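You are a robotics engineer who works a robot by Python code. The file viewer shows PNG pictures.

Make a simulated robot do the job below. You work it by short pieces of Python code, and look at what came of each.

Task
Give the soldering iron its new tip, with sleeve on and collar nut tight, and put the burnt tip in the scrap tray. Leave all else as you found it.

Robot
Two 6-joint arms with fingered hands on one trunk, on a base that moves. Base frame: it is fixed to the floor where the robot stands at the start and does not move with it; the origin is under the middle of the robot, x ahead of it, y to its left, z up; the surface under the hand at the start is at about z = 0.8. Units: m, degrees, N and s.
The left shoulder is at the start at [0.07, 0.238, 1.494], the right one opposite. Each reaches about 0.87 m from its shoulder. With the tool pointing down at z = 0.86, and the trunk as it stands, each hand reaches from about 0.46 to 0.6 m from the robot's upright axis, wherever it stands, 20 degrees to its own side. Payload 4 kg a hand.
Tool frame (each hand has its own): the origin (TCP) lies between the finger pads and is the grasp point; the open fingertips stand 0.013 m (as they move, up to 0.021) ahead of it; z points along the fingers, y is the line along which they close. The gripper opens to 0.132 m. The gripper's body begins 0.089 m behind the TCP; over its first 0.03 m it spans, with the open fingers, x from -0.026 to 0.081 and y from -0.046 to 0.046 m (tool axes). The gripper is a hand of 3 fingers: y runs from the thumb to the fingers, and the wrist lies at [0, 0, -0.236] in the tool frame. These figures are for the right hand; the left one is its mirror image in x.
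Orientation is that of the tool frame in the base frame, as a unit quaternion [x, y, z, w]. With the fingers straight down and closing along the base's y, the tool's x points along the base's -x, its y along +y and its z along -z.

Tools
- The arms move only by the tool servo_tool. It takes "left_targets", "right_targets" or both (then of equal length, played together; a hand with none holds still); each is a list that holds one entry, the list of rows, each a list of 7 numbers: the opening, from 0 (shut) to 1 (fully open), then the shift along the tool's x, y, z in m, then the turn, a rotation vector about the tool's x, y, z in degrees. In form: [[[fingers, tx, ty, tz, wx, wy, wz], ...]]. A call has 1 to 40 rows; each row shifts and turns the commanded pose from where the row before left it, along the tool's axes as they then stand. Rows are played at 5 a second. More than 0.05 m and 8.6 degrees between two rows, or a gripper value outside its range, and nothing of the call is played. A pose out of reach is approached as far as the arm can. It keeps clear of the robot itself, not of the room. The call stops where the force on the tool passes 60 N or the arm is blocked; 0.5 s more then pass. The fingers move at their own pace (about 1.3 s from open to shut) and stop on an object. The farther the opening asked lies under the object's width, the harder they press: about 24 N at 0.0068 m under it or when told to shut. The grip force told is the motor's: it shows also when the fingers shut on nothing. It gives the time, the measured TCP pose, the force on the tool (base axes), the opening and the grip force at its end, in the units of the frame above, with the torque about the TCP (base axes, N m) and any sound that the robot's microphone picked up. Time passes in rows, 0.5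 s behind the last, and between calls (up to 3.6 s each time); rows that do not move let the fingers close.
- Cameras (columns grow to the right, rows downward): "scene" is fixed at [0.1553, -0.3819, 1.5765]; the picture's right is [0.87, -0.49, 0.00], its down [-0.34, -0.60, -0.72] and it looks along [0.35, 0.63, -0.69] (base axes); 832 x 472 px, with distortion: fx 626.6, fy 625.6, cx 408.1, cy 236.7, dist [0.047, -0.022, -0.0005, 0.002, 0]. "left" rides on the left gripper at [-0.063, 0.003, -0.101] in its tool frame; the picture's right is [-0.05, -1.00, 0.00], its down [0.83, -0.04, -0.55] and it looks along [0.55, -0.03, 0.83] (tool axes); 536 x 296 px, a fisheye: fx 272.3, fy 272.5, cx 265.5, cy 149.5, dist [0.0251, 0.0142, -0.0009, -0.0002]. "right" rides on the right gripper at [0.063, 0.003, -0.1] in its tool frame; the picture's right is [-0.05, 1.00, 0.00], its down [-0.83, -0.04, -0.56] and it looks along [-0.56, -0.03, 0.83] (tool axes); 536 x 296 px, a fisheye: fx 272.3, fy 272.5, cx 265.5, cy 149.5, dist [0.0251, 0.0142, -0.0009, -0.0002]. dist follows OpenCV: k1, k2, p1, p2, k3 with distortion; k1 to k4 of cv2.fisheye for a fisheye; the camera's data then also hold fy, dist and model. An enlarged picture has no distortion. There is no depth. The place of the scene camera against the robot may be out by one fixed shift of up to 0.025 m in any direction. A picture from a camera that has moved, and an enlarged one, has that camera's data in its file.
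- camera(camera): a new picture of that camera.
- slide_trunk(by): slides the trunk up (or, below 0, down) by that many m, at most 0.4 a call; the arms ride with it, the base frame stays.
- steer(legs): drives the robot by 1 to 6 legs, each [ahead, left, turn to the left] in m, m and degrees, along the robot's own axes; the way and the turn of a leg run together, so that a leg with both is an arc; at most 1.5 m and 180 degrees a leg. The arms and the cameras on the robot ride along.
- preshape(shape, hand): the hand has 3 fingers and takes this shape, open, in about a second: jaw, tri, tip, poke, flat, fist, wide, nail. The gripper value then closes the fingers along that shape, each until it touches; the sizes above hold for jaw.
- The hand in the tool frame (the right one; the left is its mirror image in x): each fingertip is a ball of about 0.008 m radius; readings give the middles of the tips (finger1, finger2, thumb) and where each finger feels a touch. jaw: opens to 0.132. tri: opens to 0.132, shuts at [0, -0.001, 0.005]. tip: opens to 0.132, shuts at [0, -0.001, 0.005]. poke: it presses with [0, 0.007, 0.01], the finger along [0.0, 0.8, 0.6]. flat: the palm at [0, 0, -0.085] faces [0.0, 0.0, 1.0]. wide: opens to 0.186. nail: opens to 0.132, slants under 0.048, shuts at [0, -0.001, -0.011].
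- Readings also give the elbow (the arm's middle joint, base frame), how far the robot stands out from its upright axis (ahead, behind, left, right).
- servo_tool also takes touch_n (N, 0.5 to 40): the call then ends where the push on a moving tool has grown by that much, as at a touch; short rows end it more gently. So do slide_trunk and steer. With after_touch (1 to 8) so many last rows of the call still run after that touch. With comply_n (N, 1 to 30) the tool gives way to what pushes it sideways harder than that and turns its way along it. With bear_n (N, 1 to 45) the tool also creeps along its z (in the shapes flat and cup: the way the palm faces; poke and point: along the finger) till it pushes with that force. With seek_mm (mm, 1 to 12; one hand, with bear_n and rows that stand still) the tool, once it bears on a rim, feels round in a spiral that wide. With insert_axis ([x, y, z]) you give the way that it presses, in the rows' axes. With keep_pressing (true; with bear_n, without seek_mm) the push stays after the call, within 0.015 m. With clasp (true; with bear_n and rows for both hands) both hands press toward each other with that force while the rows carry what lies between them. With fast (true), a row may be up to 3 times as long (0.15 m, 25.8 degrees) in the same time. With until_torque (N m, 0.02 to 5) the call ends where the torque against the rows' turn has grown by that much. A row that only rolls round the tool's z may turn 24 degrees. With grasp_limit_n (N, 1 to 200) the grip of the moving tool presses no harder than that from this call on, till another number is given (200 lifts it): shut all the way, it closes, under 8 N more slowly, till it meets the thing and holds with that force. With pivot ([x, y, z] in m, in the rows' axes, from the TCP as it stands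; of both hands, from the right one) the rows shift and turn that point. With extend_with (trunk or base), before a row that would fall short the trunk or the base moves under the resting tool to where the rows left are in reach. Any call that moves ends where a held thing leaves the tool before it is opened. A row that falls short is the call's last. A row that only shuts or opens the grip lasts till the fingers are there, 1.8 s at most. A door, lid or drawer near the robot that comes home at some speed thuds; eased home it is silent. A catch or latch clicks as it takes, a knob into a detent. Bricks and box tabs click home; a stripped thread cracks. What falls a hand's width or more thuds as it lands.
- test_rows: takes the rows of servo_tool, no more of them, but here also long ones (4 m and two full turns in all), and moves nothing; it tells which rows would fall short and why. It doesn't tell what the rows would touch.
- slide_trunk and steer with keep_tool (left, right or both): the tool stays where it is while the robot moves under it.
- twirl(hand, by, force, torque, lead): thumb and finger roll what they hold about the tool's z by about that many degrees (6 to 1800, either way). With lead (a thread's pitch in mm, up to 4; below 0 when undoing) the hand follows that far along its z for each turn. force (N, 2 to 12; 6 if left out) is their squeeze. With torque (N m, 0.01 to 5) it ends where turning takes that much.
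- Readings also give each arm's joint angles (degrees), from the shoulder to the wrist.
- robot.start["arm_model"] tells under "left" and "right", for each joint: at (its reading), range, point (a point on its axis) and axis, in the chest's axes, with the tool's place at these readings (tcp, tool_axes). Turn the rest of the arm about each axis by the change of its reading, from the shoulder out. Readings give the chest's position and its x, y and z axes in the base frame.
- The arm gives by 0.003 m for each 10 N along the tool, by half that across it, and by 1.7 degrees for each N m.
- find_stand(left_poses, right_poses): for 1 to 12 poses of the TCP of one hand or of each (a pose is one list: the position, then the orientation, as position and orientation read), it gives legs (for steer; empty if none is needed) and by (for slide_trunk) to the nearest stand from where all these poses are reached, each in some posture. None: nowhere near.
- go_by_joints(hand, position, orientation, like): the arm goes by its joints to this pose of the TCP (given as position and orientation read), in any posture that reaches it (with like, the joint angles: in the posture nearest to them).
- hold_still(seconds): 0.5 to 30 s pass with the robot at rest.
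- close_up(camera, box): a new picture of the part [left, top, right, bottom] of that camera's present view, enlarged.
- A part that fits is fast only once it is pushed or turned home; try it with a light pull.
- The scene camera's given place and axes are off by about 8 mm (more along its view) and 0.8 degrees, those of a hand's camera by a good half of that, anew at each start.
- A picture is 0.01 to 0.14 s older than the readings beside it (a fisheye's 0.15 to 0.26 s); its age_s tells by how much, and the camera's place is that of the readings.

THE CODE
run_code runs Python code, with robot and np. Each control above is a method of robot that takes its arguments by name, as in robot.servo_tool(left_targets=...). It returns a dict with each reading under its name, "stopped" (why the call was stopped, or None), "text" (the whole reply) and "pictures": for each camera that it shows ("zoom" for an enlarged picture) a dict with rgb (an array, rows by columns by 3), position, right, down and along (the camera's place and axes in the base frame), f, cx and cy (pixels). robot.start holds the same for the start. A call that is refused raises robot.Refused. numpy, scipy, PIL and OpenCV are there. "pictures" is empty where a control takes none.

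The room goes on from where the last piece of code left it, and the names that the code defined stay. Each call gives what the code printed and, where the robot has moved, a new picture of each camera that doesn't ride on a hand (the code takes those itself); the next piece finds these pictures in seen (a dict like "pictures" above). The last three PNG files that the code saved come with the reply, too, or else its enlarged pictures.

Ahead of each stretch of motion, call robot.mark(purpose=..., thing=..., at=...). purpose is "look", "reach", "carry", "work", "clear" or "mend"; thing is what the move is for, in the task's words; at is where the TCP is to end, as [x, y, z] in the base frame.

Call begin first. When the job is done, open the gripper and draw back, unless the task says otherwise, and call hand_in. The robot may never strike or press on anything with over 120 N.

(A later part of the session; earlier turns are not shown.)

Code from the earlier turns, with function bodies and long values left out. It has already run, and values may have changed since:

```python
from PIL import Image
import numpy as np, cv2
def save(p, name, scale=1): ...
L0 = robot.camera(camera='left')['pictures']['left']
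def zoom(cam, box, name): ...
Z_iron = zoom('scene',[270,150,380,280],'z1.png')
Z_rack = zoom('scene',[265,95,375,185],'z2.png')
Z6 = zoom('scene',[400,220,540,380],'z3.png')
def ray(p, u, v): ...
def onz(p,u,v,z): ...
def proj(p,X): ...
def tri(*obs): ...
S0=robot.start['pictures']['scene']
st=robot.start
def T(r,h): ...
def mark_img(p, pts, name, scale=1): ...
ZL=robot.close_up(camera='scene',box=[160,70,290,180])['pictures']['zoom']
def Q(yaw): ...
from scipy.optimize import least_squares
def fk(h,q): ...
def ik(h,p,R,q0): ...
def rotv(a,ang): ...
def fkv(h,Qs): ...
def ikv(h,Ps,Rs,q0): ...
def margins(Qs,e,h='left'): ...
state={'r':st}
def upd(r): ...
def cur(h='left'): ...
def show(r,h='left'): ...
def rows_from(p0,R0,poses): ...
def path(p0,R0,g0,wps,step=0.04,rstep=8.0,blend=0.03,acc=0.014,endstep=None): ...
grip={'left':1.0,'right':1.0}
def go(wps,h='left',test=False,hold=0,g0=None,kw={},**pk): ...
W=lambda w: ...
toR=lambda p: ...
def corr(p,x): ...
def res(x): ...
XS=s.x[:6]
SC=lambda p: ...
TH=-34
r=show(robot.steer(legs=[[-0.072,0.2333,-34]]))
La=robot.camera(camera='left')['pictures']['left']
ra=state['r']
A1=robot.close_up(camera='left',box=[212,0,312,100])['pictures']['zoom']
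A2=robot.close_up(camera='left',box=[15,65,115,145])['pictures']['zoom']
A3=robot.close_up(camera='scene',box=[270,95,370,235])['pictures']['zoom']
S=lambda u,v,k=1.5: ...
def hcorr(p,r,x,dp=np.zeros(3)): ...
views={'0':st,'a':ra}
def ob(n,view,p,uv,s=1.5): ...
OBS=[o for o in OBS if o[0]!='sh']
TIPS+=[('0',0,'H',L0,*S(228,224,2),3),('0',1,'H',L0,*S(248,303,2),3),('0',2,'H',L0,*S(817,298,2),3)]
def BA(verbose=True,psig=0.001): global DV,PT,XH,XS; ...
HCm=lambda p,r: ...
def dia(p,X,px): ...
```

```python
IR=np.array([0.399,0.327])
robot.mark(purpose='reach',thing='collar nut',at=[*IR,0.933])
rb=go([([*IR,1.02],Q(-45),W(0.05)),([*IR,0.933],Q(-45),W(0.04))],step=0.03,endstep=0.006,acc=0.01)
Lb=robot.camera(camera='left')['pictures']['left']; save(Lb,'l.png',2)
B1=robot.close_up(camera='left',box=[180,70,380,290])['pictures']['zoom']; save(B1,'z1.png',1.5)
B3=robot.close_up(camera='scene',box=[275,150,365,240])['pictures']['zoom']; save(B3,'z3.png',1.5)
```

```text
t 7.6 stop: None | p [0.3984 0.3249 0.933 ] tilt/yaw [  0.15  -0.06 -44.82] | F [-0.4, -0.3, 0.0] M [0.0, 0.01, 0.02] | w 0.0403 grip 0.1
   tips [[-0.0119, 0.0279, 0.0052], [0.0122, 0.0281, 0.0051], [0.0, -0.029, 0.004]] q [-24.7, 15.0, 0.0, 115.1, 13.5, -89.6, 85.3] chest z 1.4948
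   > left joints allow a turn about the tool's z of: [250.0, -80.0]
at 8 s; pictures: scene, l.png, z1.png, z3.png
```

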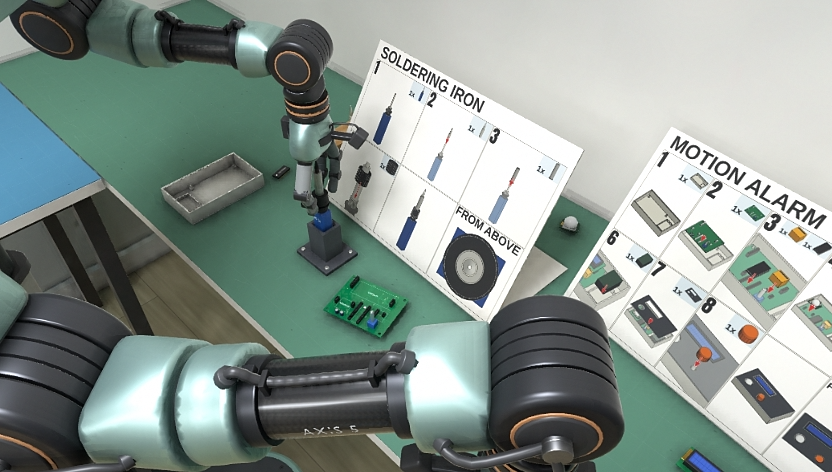

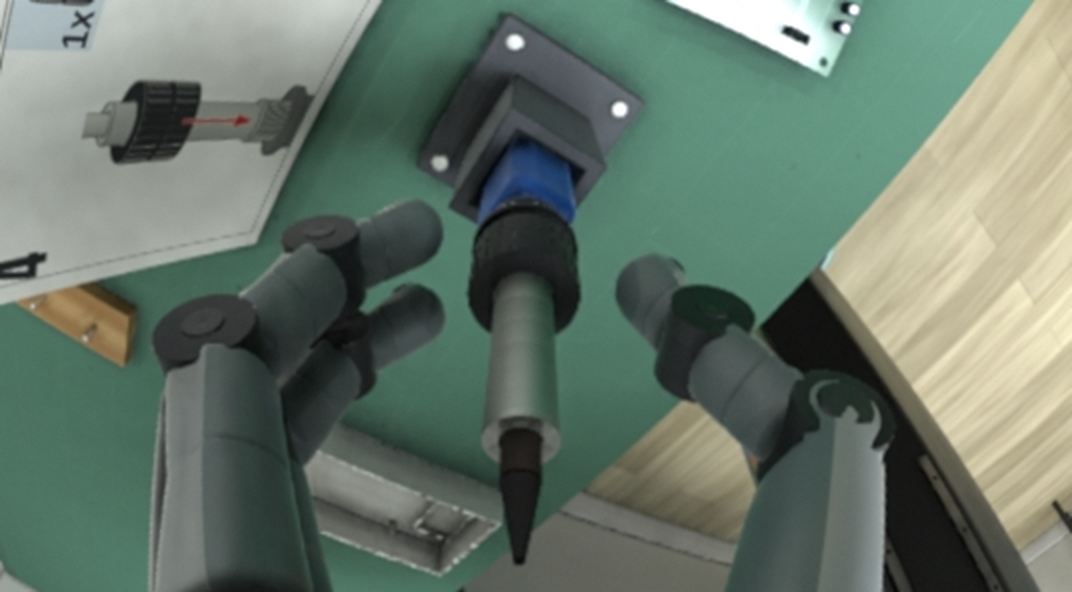

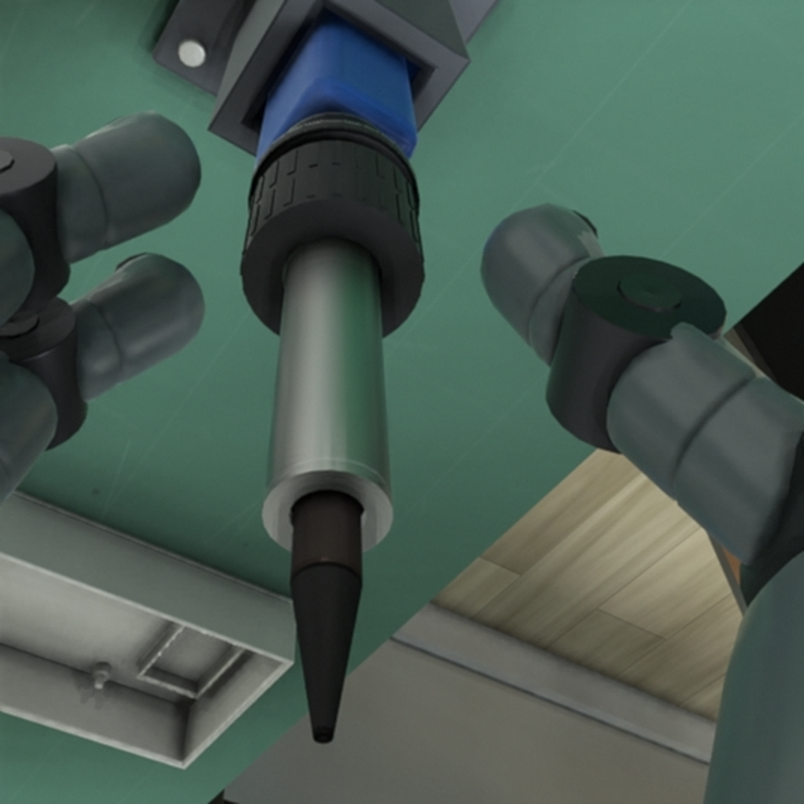

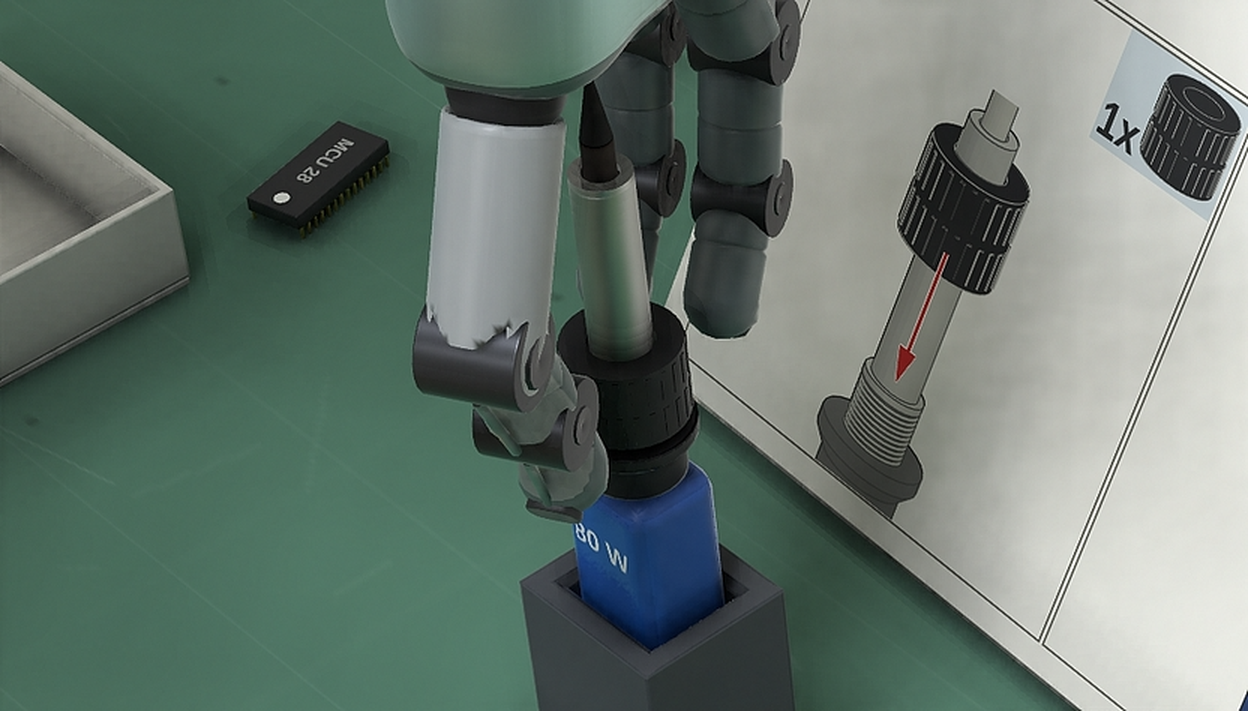

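```python
views['b']=rb
ob('pt','b',B1,S(323,736));ob('slv','b',B1,S(328,512));ob('nut','b',B1,S(333,272),2)
ob('sb','b',B1,S(191,52));ob('sr','b',Lb,S(515,42,2),.5);ob('sf','b',Lb,S(620,109,2),.5)
ob('b1','b',B1,S(185,767),2);ob('b2','b',B1,S(293,662),2); ob('p1','b',Lb,S(86,337,2),.7)
TIPS+=[('b',0,'H',B1,*S(152,164),3),('b',1,'H',B1,*S(153,304),3),('b',2,'H',B1,*S(533,260),3)]
TIPS+=[('b',0,'S',B3,*S(722,300),3),('b',2,'S',B3,*S(566,477),5)]
BA()
def intool(X,r,dv=None):
    p,R=T(r,'left'); return R.inv().apply(np.array(X)-p-(0 if dv is None else dv[:3]))
for n in ('nut','slv','pt'): print(n,intool(PT[n],rb,DV['b']))
```

```text
scene [-0.0041 -0.0068 -0.0113 -0.4244  0.1196 -0.1288] hand [-0.0038 -0.0014 -0.0047 -0.1703 -0.2668 -0.3382]
{'0': array([ 0.0018,  0.001 , -0.0008,  0.0705,  0.0227,  0.0378]), 'a': array([ 0.0003, -0.0008,  0.0005,  0.0383, -0.0059, -0.0312]), 'b': array([-0.0007,  0.0005, -0.0003, -0.1118,  0.0051,  0.0305])}
b1 [0.196  0.6003 0.8279]
b2 [0.2256 0.5056 0.832 ]
b3 [0.3455 0.6434 0.828 ]
nut [0.3998 0.3255 0.9373]
p1 [0.5079 0.604  0.8255]
p2 [0.5509 0.6162 0.8257]
p3 [0.596  0.6329 0.8633]
pot [0.3934 0.1434 0.8473]
pt [0.3993 0.3259 1.0012]
rc1 [0.4773 0.6202 0.8123]
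rc2 [0.4897 0.5678 0.818 ]
sb [0.4163 0.3634 0.8101]
sf [0.3833 0.289  0.8114]
sl [0.3666 0.3491 0.8112]
slv [0.3994 0.3258 0.9791]
sr [0.4331 0.3034 0.811 ]
[('b1', None, array([ 0.1, -1.5])), ('b2', 'a', array([-0.3,  1.9])), ('b1', 'b', array([ 0.1, -1.3])), ('tip2H', '0', array([-1.5,  0. ])), ('tip2H', 'b', array([ 1.8, -0.1]))] cost 22.8
nut [-0.0014  0.0016 -0.0046]
slv [-0.001   0.0016 -0.0463]
pt [-0.0009  0.0016 -0.0684]
at 8 s; pictures: none, as the robot has not moved
```

```python
def rel(rows,h='left',**kw):
    r=robot.servo_tool(**{h+'_targets':[[[float(x) for x in row] for row in rows]]},**kw); grip[h]=rows[-1][0]; return show(r,h)
robot.mark(purpose='work',thing='collar nut',at=[*IR,0.938])
rel([[W(0.03),-0.0012,0.0012,0,0,0,0]])
r=show(robot.twirl(hand='left',by=-360,force=8,lead=-1.5,torque=0.6))
B1_=robot.close_up(camera='left',box=[180,70,380,290])['pictures']['zoom']; save(B1_,'z1.png',1.5)
B3_=robot.close_up(camera='scene',box=[275,150,365,240])['pictures']['zoom']; save(B3_,'z3.png',1.5)
```

```text
t 8.3 stop: None | p [0.4003 0.3263 0.9338] tilt/yaw [  0.15  -0.06 -44.82] | F [-0.2, -0.4, -0.7] M [0.02, 0.0, 0.02] | w 0.0318 grip 7.9
   tips [[-0.0122, 0.0232, 0.0055], [0.0124, 0.0231, 0.0048], [0.0001, -0.0232, 0.0028]] q [-24.5, 15.3, 0.0, 115.0, 13.8, -89.6, 85.4] chest z 1.4948
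   > left joints allow a turn about the tool's z of: [250.0, -80.0]
t 41.1 stop: None | p [0.3998 0.3262 0.9336] tilt/yaw [  0.06   0.15 -45.18] | F [-0.5, -0.5, 0.7] M [-0.03, -0.02, 0.0] | w 0.0221 grip 0.1
   tips [[-0.012, 0.0202, 0.0057], [0.0118, 0.0202, 0.0062], [-0.0008, -0.0223, 0.0047]] q [-24.4, 15.3, 0.0, 115.2, 13.9, -90.2, 85.3] chest z 1.4948
   > fingers rolled: -360.0
   > strokes: 3
at 41 s; pictures: scene, z1.png, z3.png
```

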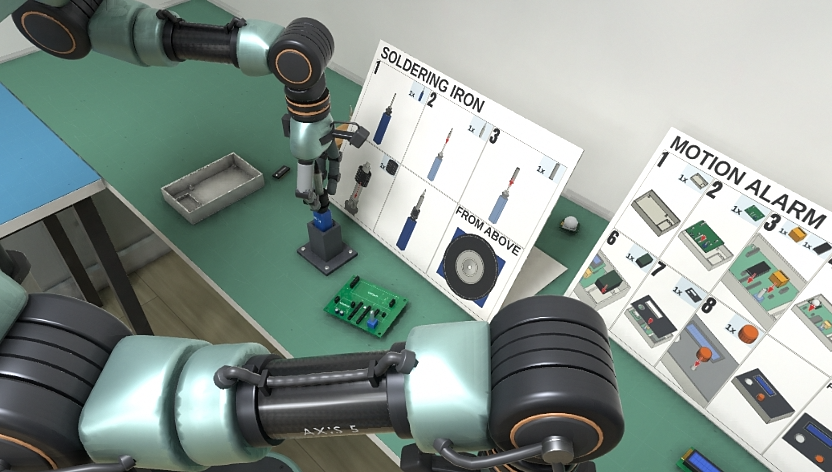

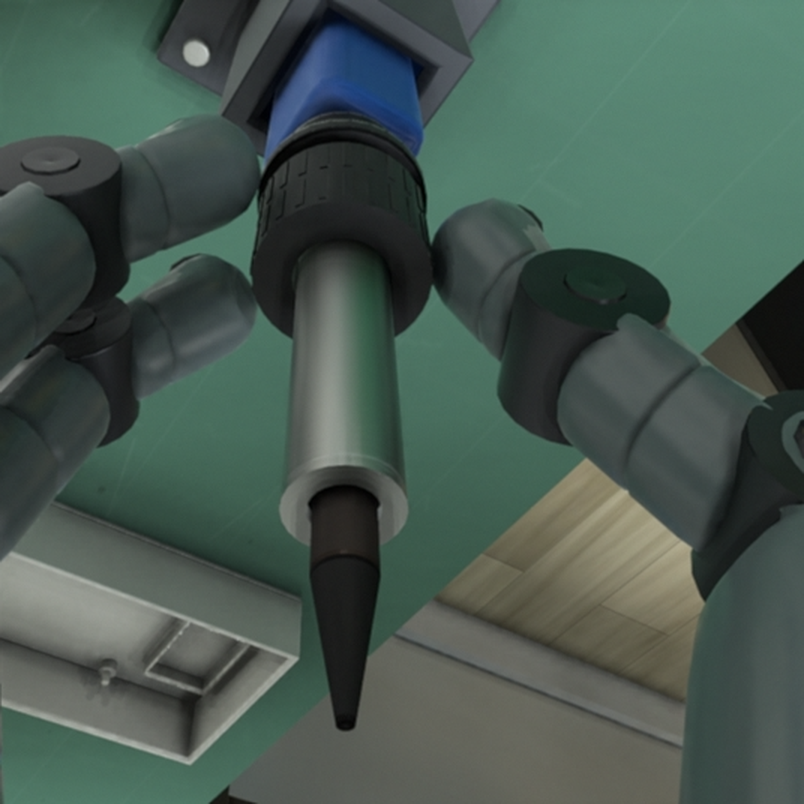

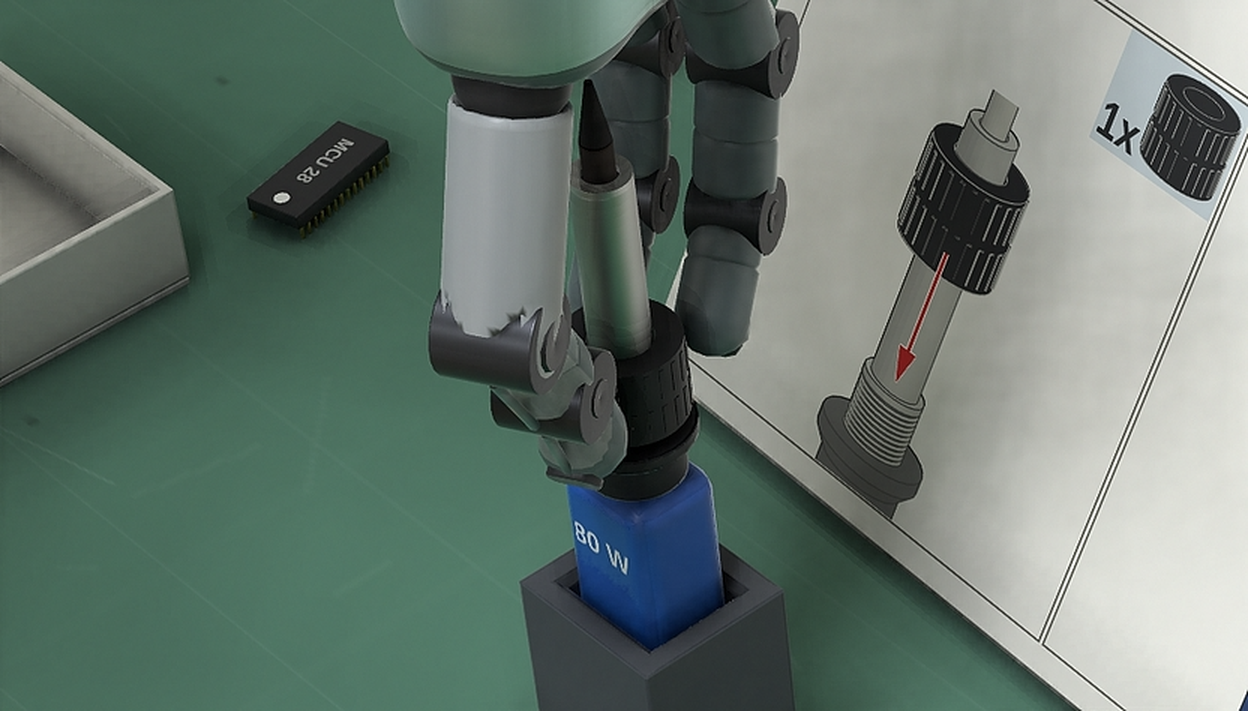

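```python
def side(ps,box,name,k=4,gam=0.55):
    ims=[]
    for p in ps:
        im=p['rgb'][box[1]:box[3],box[0]:box[2]].astype(float)/255
        im=(im**gam*255).astype(np.uint8); ims.append(cv2.resize(im,None,fx=k,fy=k,interpolation=cv2.INTER_CUBIC))
    Image.fromarray(np.hstack(ims)).save(name)
side([B3,B3_],[370,180,490,340],'c1.png',5)
side([B1,B1_],[150,60,300,240],'c2.png',4)
print(r['text'])
```

```text
clock: 41.1
left_position: [0.3998, 0.3262, 0.9336]
left_orientation: [0.384, 0.923, 0.001, -0.001]
left_wrist_force: [-0.5, -0.5, 0.7]
left_mean force: [-0.2, -0.08, -0.36]
left_wrist_torque: [-0.03, -0.02, 0.0]
left_width: 0.0221
left_finger_force: 0.1
left_shape: tip
left_fingertips: [[-0.012, 0.0202, 0.0057], [0.0118, 0.0202, 0.0062], [-0.0008, -0.0223, 0.0047]]
left_joint angles: [-24.4, 15.3, 0.0, 115.2, 13.9, -90.2, 85.3]
left_elbow: [0.1544, 0.5255, 1.1995]
right_position: [0.3169, -0.26, 1.0304]
right_orientation: [0.291, 0.957, 0.0, -0.001]
right_wrist_force: [-0.4, 0.2, -1.1]
right_mean force: [-0.26, 0.05, -0.14]
right_wrist_torque: [-0.01, -0.01, 0.0]
right_width: 0.1318
right_finger_force: 0.0
right_shape: jaw
right_fingertips: [[0.0112, 0.074, 0.004], [-0.0127, 0.0739, 0.0051], [0.0, -0.0749, 0.0042]]
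right_joint angles: [24.5, 0.0, 0.0, 80.6, -0.1, -105.1, -90.0]
right_elbow: [0.0564, -0.0898, 1.2155]
trunk travel left (down, up): [-0.94, 0.0]
robot x, y, heading: [0.0016, 0.2403, -34.2]
stands out: [0.582, 0.24, 0.383, 0.323]
chest position: [-0.0003, 0.2401, 1.4948]
chest axes: [[0.8297, -0.5582, -0.0017], [0.5582, 0.8297, -0.0003], [0.0016, -0.0007, 1.0]]
fingers rolled: -360.0
strokes: 3
at 41 s; pictures: c1.png, c2.png
```

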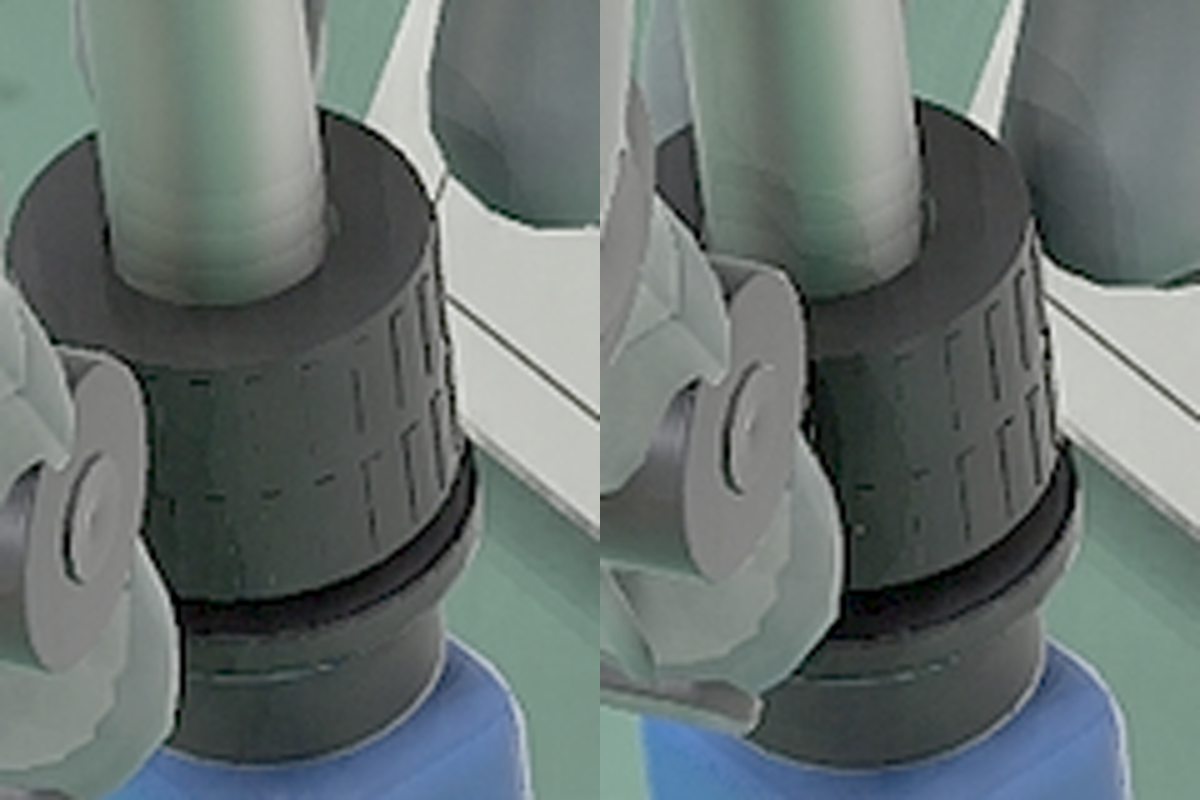

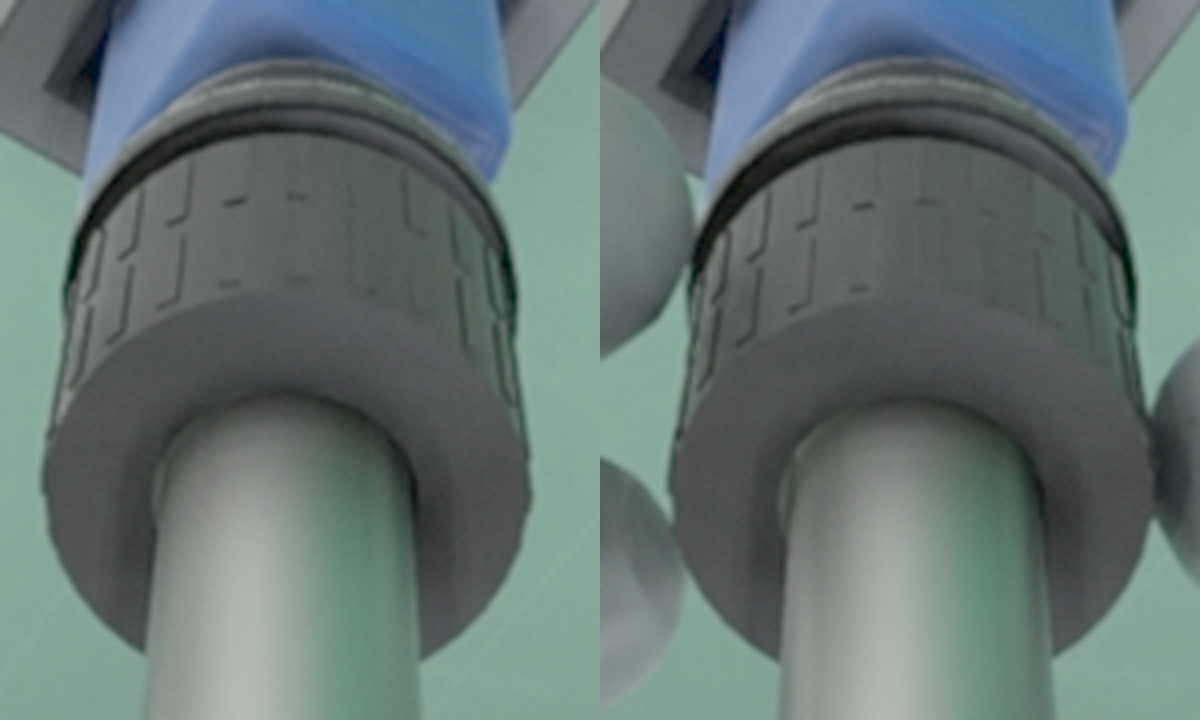

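```python
r=show(robot.twirl(hand='left',by=-1440,force=6,lead=-1.2))
B1b=robot.close_up(camera='left',box=[180,70,380,290])['pictures']['zoom']; save(B1b,'z1.png',1.5)
B3b=robot.close_up(camera='scene',box=[275,150,365,240])['pictures']['zoom']
side([B3_,B3b],[370,140,490,340],'c1.png',4)
```

```text
t 112.5 stop: None | p [0.3987 0.3249 0.9401] tilt/yaw [ 0.29  0.43 14.59] | F [-0.4, -0.5, -0.3] M [0.0, 0.01, 0.01] | w 0.0193 grip 0.0
   tips [[-0.0124, 0.0174, 0.0043], [0.012, 0.0165, 0.0063], [0.0001, -0.0206, 0.0039]] q [-24.1, 15.7, 0.0, 116.0, 14.3, -91.5, 145.3] chest z 1.4948
   > left_touch: [-, -, [-0.0006, -0.0109, 0.0044]]
   > fingers rolled: -960.0
   > strokes: 6
at 113 s; pictures: scene, z1.png, c1.png
```

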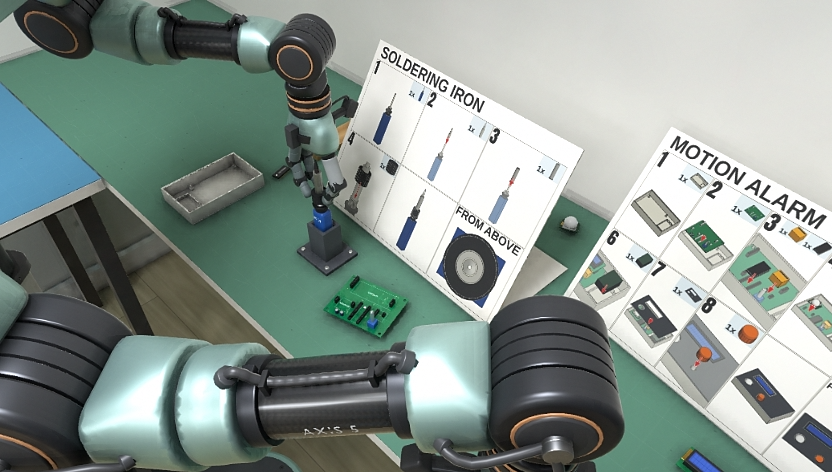

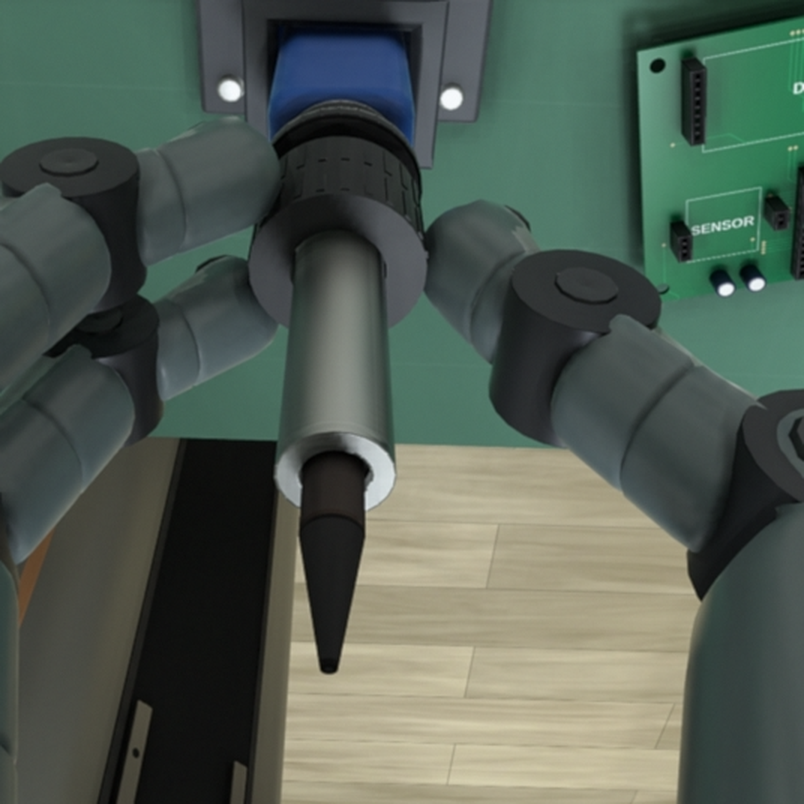

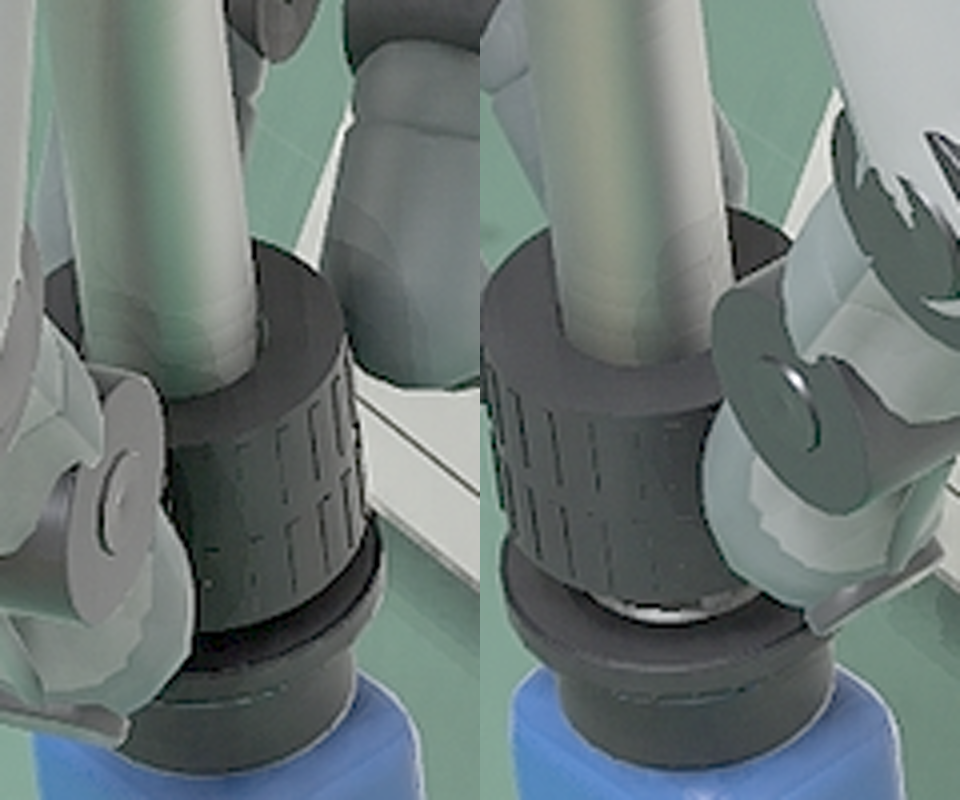

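```python
print(r['text']); print({k:v for k,v in r.items() if k not in ('text','pictures') and not k.startswith('right')})
B4=robot.close_up(camera='scene',box=[300,175,345,225])['pictures']['zoom']; side([B4],[150,0,680,474],'z1.png',2)
Lc=robot.camera(camera='left')['pictures']['left']; save(Lc,'l.png',2)
```

```text
clock: 112.5
left_position: [0.3987, 0.3249, 0.9401]
left_orientation: [-0.127, 0.992, 0.002, -0.004]
left_wrist_force: [-0.4, -0.5, -0.3]
left_mean force: [0.13, -0.09, -0.62]
left_wrist_torque: [0.0, 0.01, 0.01]
left_width: 0.0193
left_finger_force: 0.0
left_shape: tip
left_fingertips: [[-0.0124, 0.0174, 0.0043], [0.012, 0.0165, 0.0063], [0.0001, -0.0206, 0.0039]]
left_touch: [-, -, [-0.0006, -0.0109, 0.0044]]
left_joint angles: [-24.1, 15.7, 0.0, 116.0, 14.3, -91.5, 145.3]
left_elbow: [0.1553, 0.5235, 1.2012]
right_position: [0.3169, -0.2601, 1.0304]
right_orientation: [0.291, 0.957, 0.0, -0.001]
right_wrist_force: [-0.3, 0.6, 0.0]
right_mean force: [0.0, -0.01, -0.01]
right_wrist_torque: [-0.01, -0.03, 0.03]
right_width: 0.1318
right_finger_force: 0.1
right_shape: jaw
right_fingertips: [[0.0112, 0.074, 0.004], [-0.0127, 0.0739, 0.0051], [0.0, -0.0749, 0.0042]]
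right_joint angles: [24.5, 0.0, 0.0, 80.6, -0.1, -105.1, -90.0]
right_elbow: [0.0564, -0.0898, 1.2155]
trunk travel left (down, up): [-0.94, 0.0]
robot x, y, heading: [0.0016, 0.2403, -34.2]
stands out: [0.582, 0.24, 0.385, 0.323]
chest position: [-0.0003, 0.24, 1.4948]
chest axes: [[0.8297, -0.5583, -0.0018], [0.5583, 0.8297, -0.0003], [0.0016, -0.0008, 1.0]]
fingers rolled: -960.0
strokes: 6
{'stopped': None, 'clock': 112.5, 'left_position': [0.3987, 0.3249, 0.9401], 'left_orientation': [-0.127, 0.992, 0.002, -0.004], 'left_wrist_force': [-0.4, -0.5, -0.3], 'left_mean force': [0.13, -0.09, -0.62], 'left_wrist_torque': [0.0, 0.01, 0.01], 'left_width': 0.0193, 'left_finger_force': 0.0, 'left_shape': 'tip', 'left_fingertips': [[-0.0124, 0.0174, 0.0043], [0.012, 0.0165, 0.0063], [0.0001, -0.0206, 0.0039]], 'left_touch': [None, None, [-0.0006, -0.0109, 0.0044]], 'left_joint angles': [-24.1, 15.7, 0.0, 116.0, 14.3, -91.5, 145.3], 'left_elbow': [0.1553, 0.5235, 1.2012], 'trunk travel left (down, up)': [-0.94, 0.0], 'robot x, y, heading': [0.0016, 0.2403, -34.2], 'stands out': [0.582, 0.24, 0.385, 0.323], 'chest position': [-0.0003, 0.24, 1.4948], 'chest axes': [[0.8297, -0.5583, -0.0018], [0.5583, 0.8297, -0.0003], [0.0016, -0.0008, 1.0]], 'fingers rolled': -960.0, 'strokes': 6}
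at 113 s; pictures: z1.png, l.png
```

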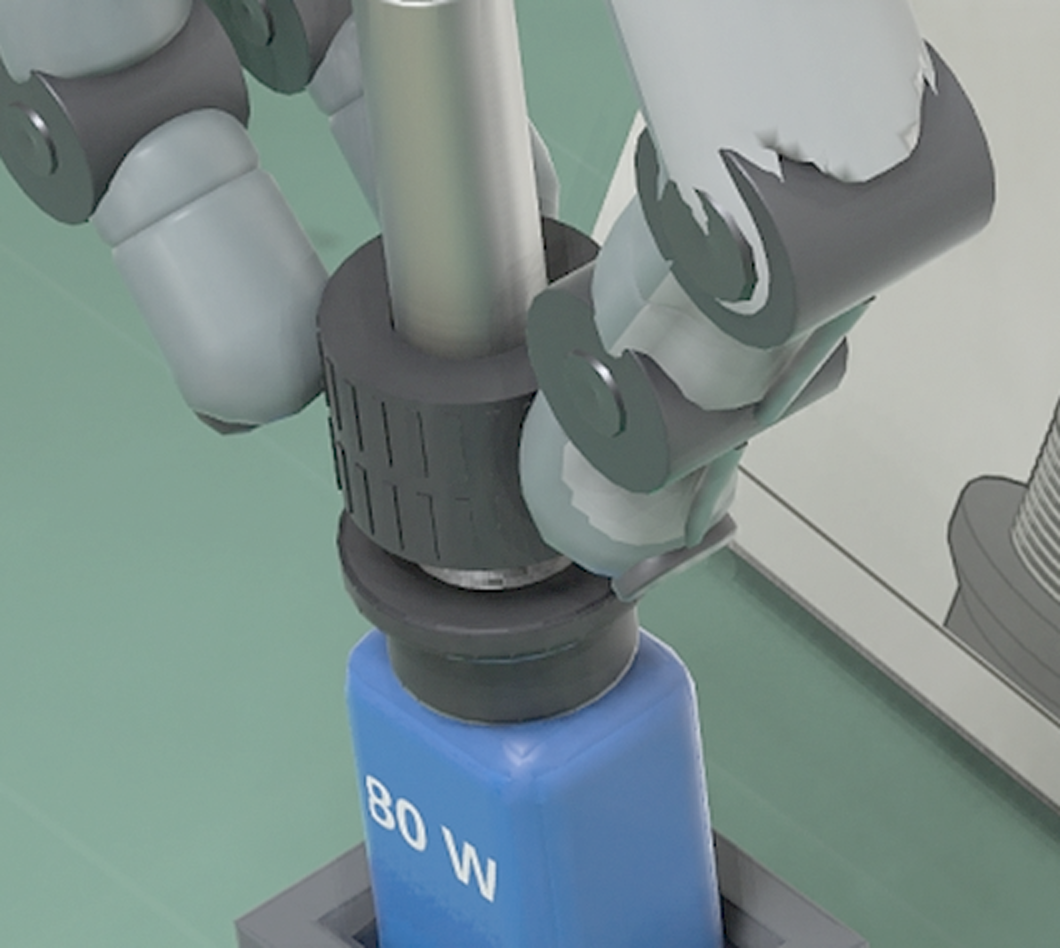

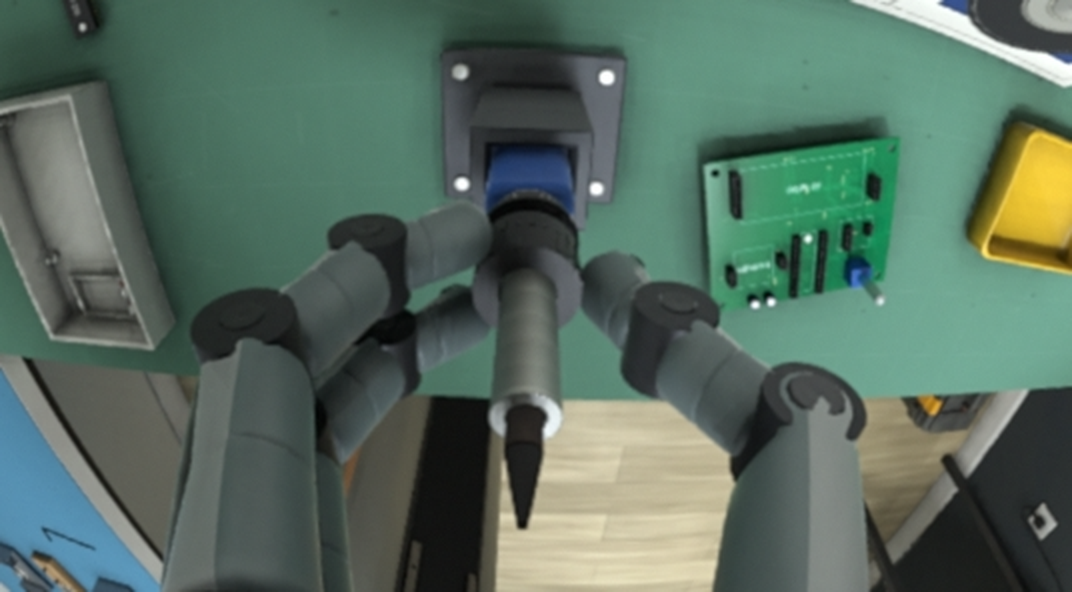

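```python
rel([[0,0,0,0.002,0,0,0]] if False else [[0,0,0,0,0,0,0]],grasp_limit_n=8)
r=rel([[0,0,0,-0.002,0,0,0],[0,0,0,-0.002,0,0,0],[0,0,0,0,0,0,0],[0,0,0,0,0,0,0]],touch_n=3)
print(r.get('left_mean force'))
B5=robot.close_up(camera='scene',box=[300,175,345,225])['pictures']['zoom']; side([B4,B5],[250,0,600,474],'z1.png',2)
```

```text
t 113.2 stop: None | p [0.3986 0.3252 0.9399] tilt/yaw [ 0.29  0.43 14.59] | F [0.6, 0.4, -0.4] M [0.01, -0.03, 0.01] | w 0.0172 grip 8.2
   tips [[-0.0117, 0.0165, 0.0052], [0.0123, 0.014, 0.0052], [0.0005, -0.0188, 0.0033]] q [-24.1, 15.7, 0.0, 115.9, 14.4, -91.5, 145.3] chest z 1.4947
   > left_touch: [[-0.0071, 0.0102, 0.0048], [0.0075, 0.0088, 0.0052], [-0.0008, -0.0116, 0.0042]]
   > left joints allow a turn about the tool's z of: [310.0, -20.0]
t 114.2 stop: None | p [0.3996 0.3258 0.9423] tilt/yaw [ 0.29  0.43 14.59] | F [0.2, -1.3, -2.3] M [0.0, 0.0, -0.03] | w 0.0172 grip 8.1
   tips [[-0.0115, 0.0144, 0.0047], [0.0123, 0.014, 0.0052], [0.0002, -0.018, 0.0035]] q [-24.2, 15.9, 0.0, 116.6, 14.6, -91.9, 145.5] chest z 1.4948
   > left_touch: [[-0.0071, 0.0118, 0.0052], [0.0076, 0.0093, 0.0051], [-0.0017, -0.0108, 0.0036]]
   > left joints allow a turn about the tool's z of: [310.0, -20.0]
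[0.2, -0.48, -2.7]
at 114 s; pictures: scene, z1.png
```

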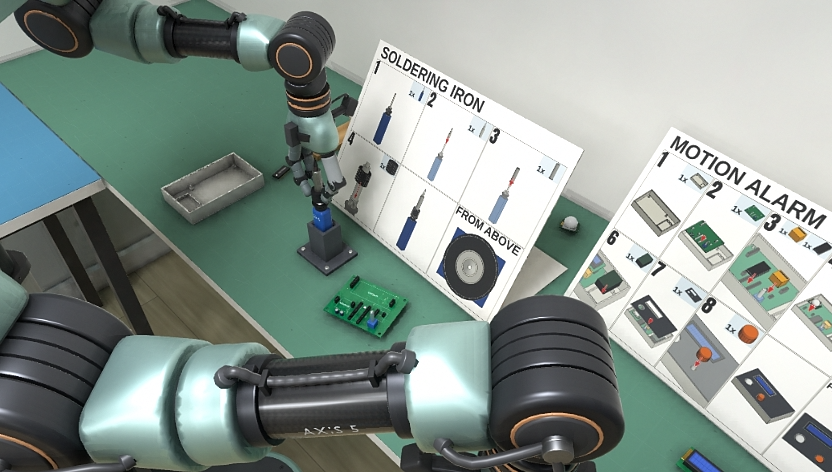

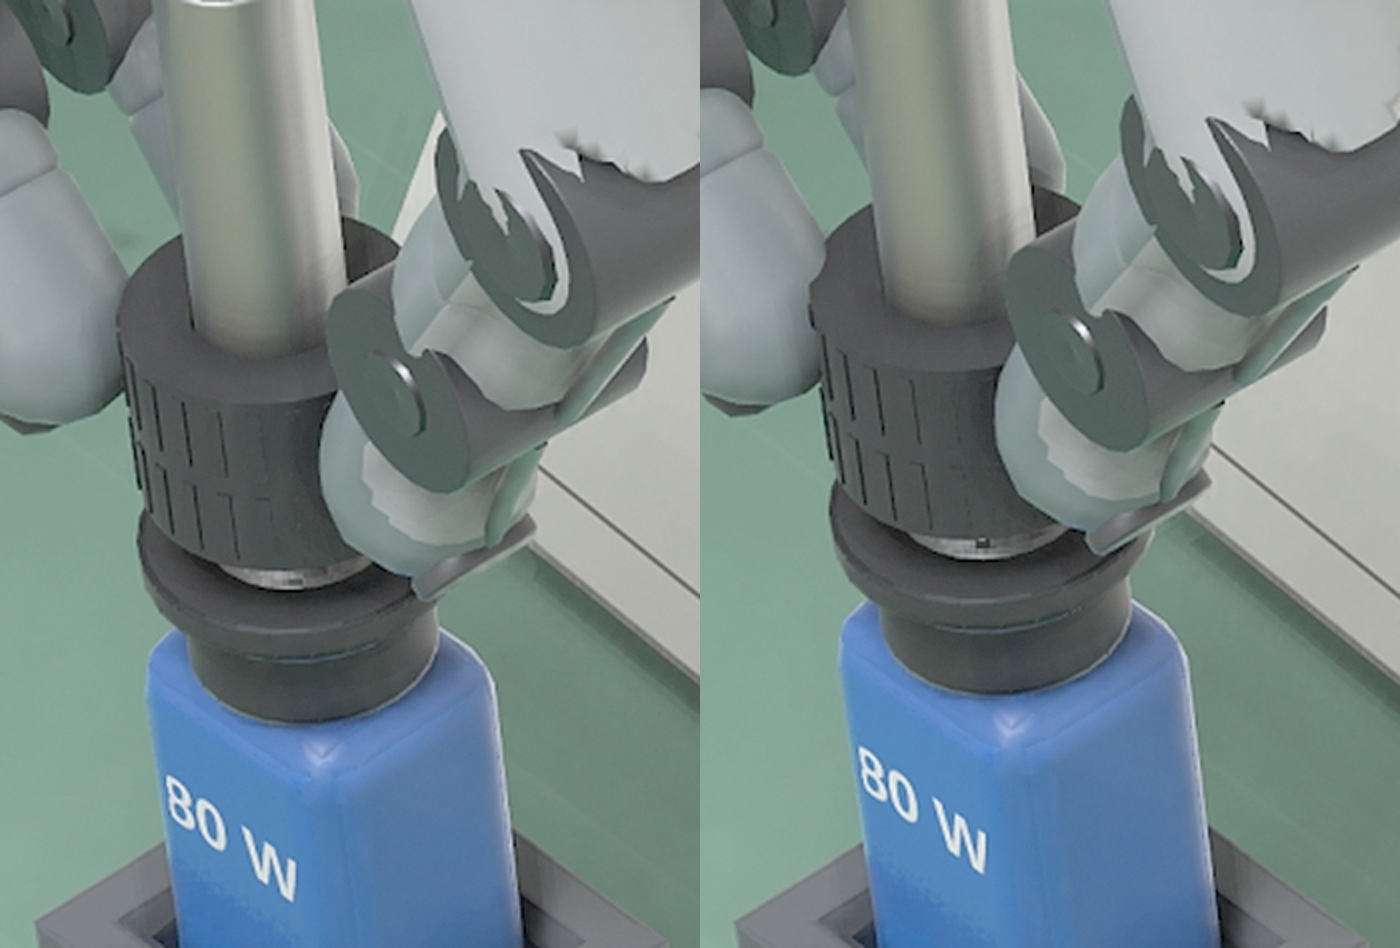

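```python
OP=W(0.03)
def stroke(down0,down1,back,fwd,rise):
    nb=int(np.ceil(abs(back)/24)); nf=int(np.ceil(abs(fwd)/24))
    rows=[[0,0,0,down0,0,0,0],[OP,0,0,0,0,0,0]]+[[OP,0,0,down1/nb,0,0,back/nb]]*nb+[[0,0,0,0,0,0,0]]+[[0,0,0,-rise/nf,0,0,fwd/nf]]*nf+[[0,0,0,0,0,0,0]]*3
    r=rel(rows); print('mean',r.get('left_mean force')); return r
r=stroke(0.0035,0.003,300,-300,0.003)
B6=robot.close_up(camera='scene',box=[300,175,345,225])['pictures']['zoom']; side([B4,B6],[250,0,600,474],'z1.png',2)
```

```text
t 122.3 stop: None | p [0.3994 0.3273 0.9398] tilt/yaw [ 0.54  0.62 14.48] | F [-0.1, -0.7, -0.1] M [-0.04, -0.01, -0.04] | w 0.0165 grip 5.8
   tips [[-0.0119, 0.0116, 0.0049], [0.0123, 0.014, 0.0052], [-0.0001, -0.0198, 0.0041]] q [-24.1, 16.1, 0.0, 115.9, 14.9, -91.5, 145.5] chest z 1.4948
   > left_touch: [[-0.0062, 0.0078, 0.0052], [0.0079, 0.0089, 0.0051], [-0.001, -0.0119, 0.0045]]
   > left joints allow a turn about the tool's z of: [310.0, -20.0]
mean [-0.27, 0.18, 0.16]
at 122 s; pictures: scene, z1.png
```

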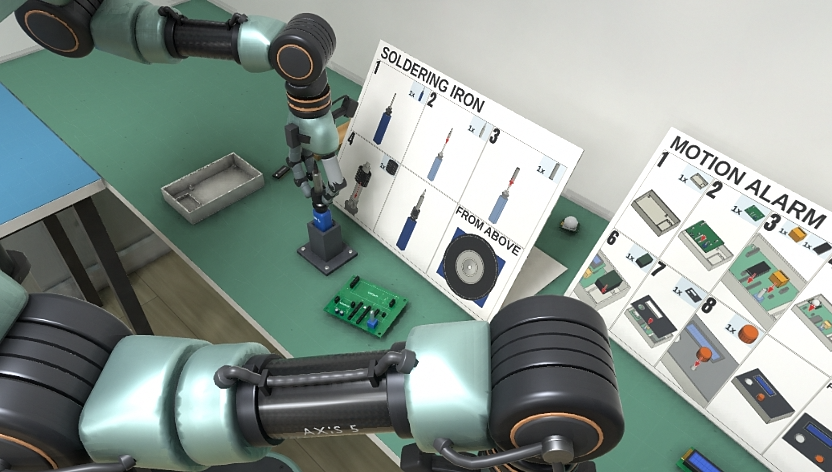

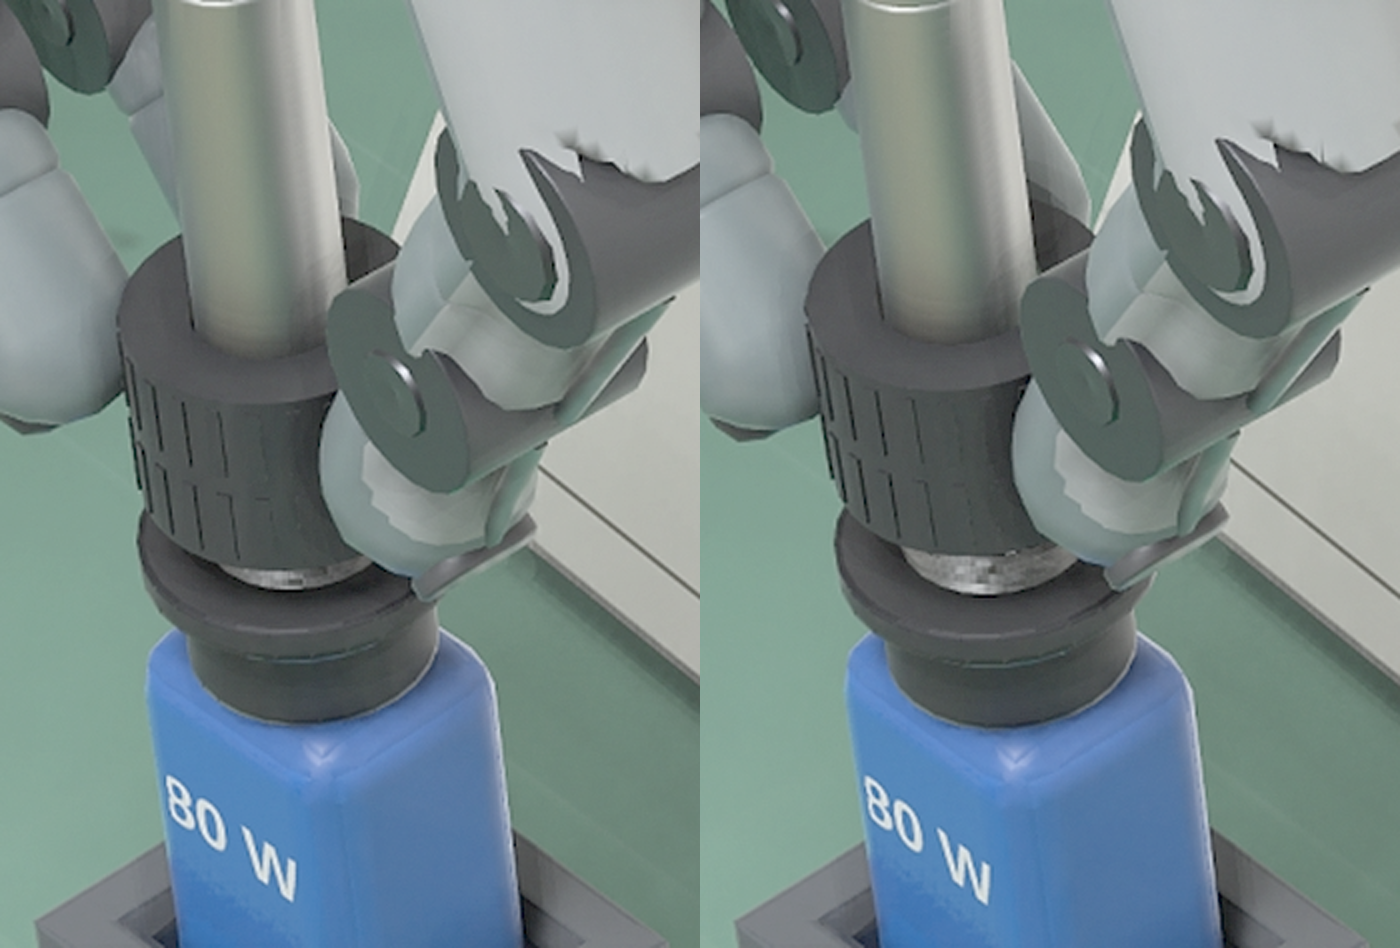

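```python
r=rel([[0,0,0,-0.002,0,0,0]]*3+[[0,0,0,0,0,0,0]]*3,touch_n=1.8)
print(r.get('left_mean force'))
B7=robot.close_up(camera='scene',box=[300,175,345,225])['pictures']['zoom']; side([B6,B7],[250,0,600,474],'z1.png',2)
```

```text
t 123.7 stop: None | p [0.4011 0.3266 0.9467] tilt/yaw [ 0.54  0.62 14.48] | F [0.0, 0.1, -0.4] M [0.02, 0.01, -0.02] | w 0.0165 grip 5.8
   tips [[-0.0118, 0.0123, 0.0032], [0.0123, 0.014, 0.0052], [-0.0001, -0.0198, 0.0041]] q [-24.2, 16.5, 0.0, 117.0, 15.3, -92.5, 145.9] chest z 1.4948
   > left_touch: [[-0.0075, 0.0076, 0.0051], [0.0081, 0.0092, 0.0046], [-0.0004, -0.012, 0.0038]]
   > left joints allow a turn about the tool's z of: [310.0, -20.0]
[0.12, 0.08, 0.24]
at 124 s; pictures: scene, z1.png
```

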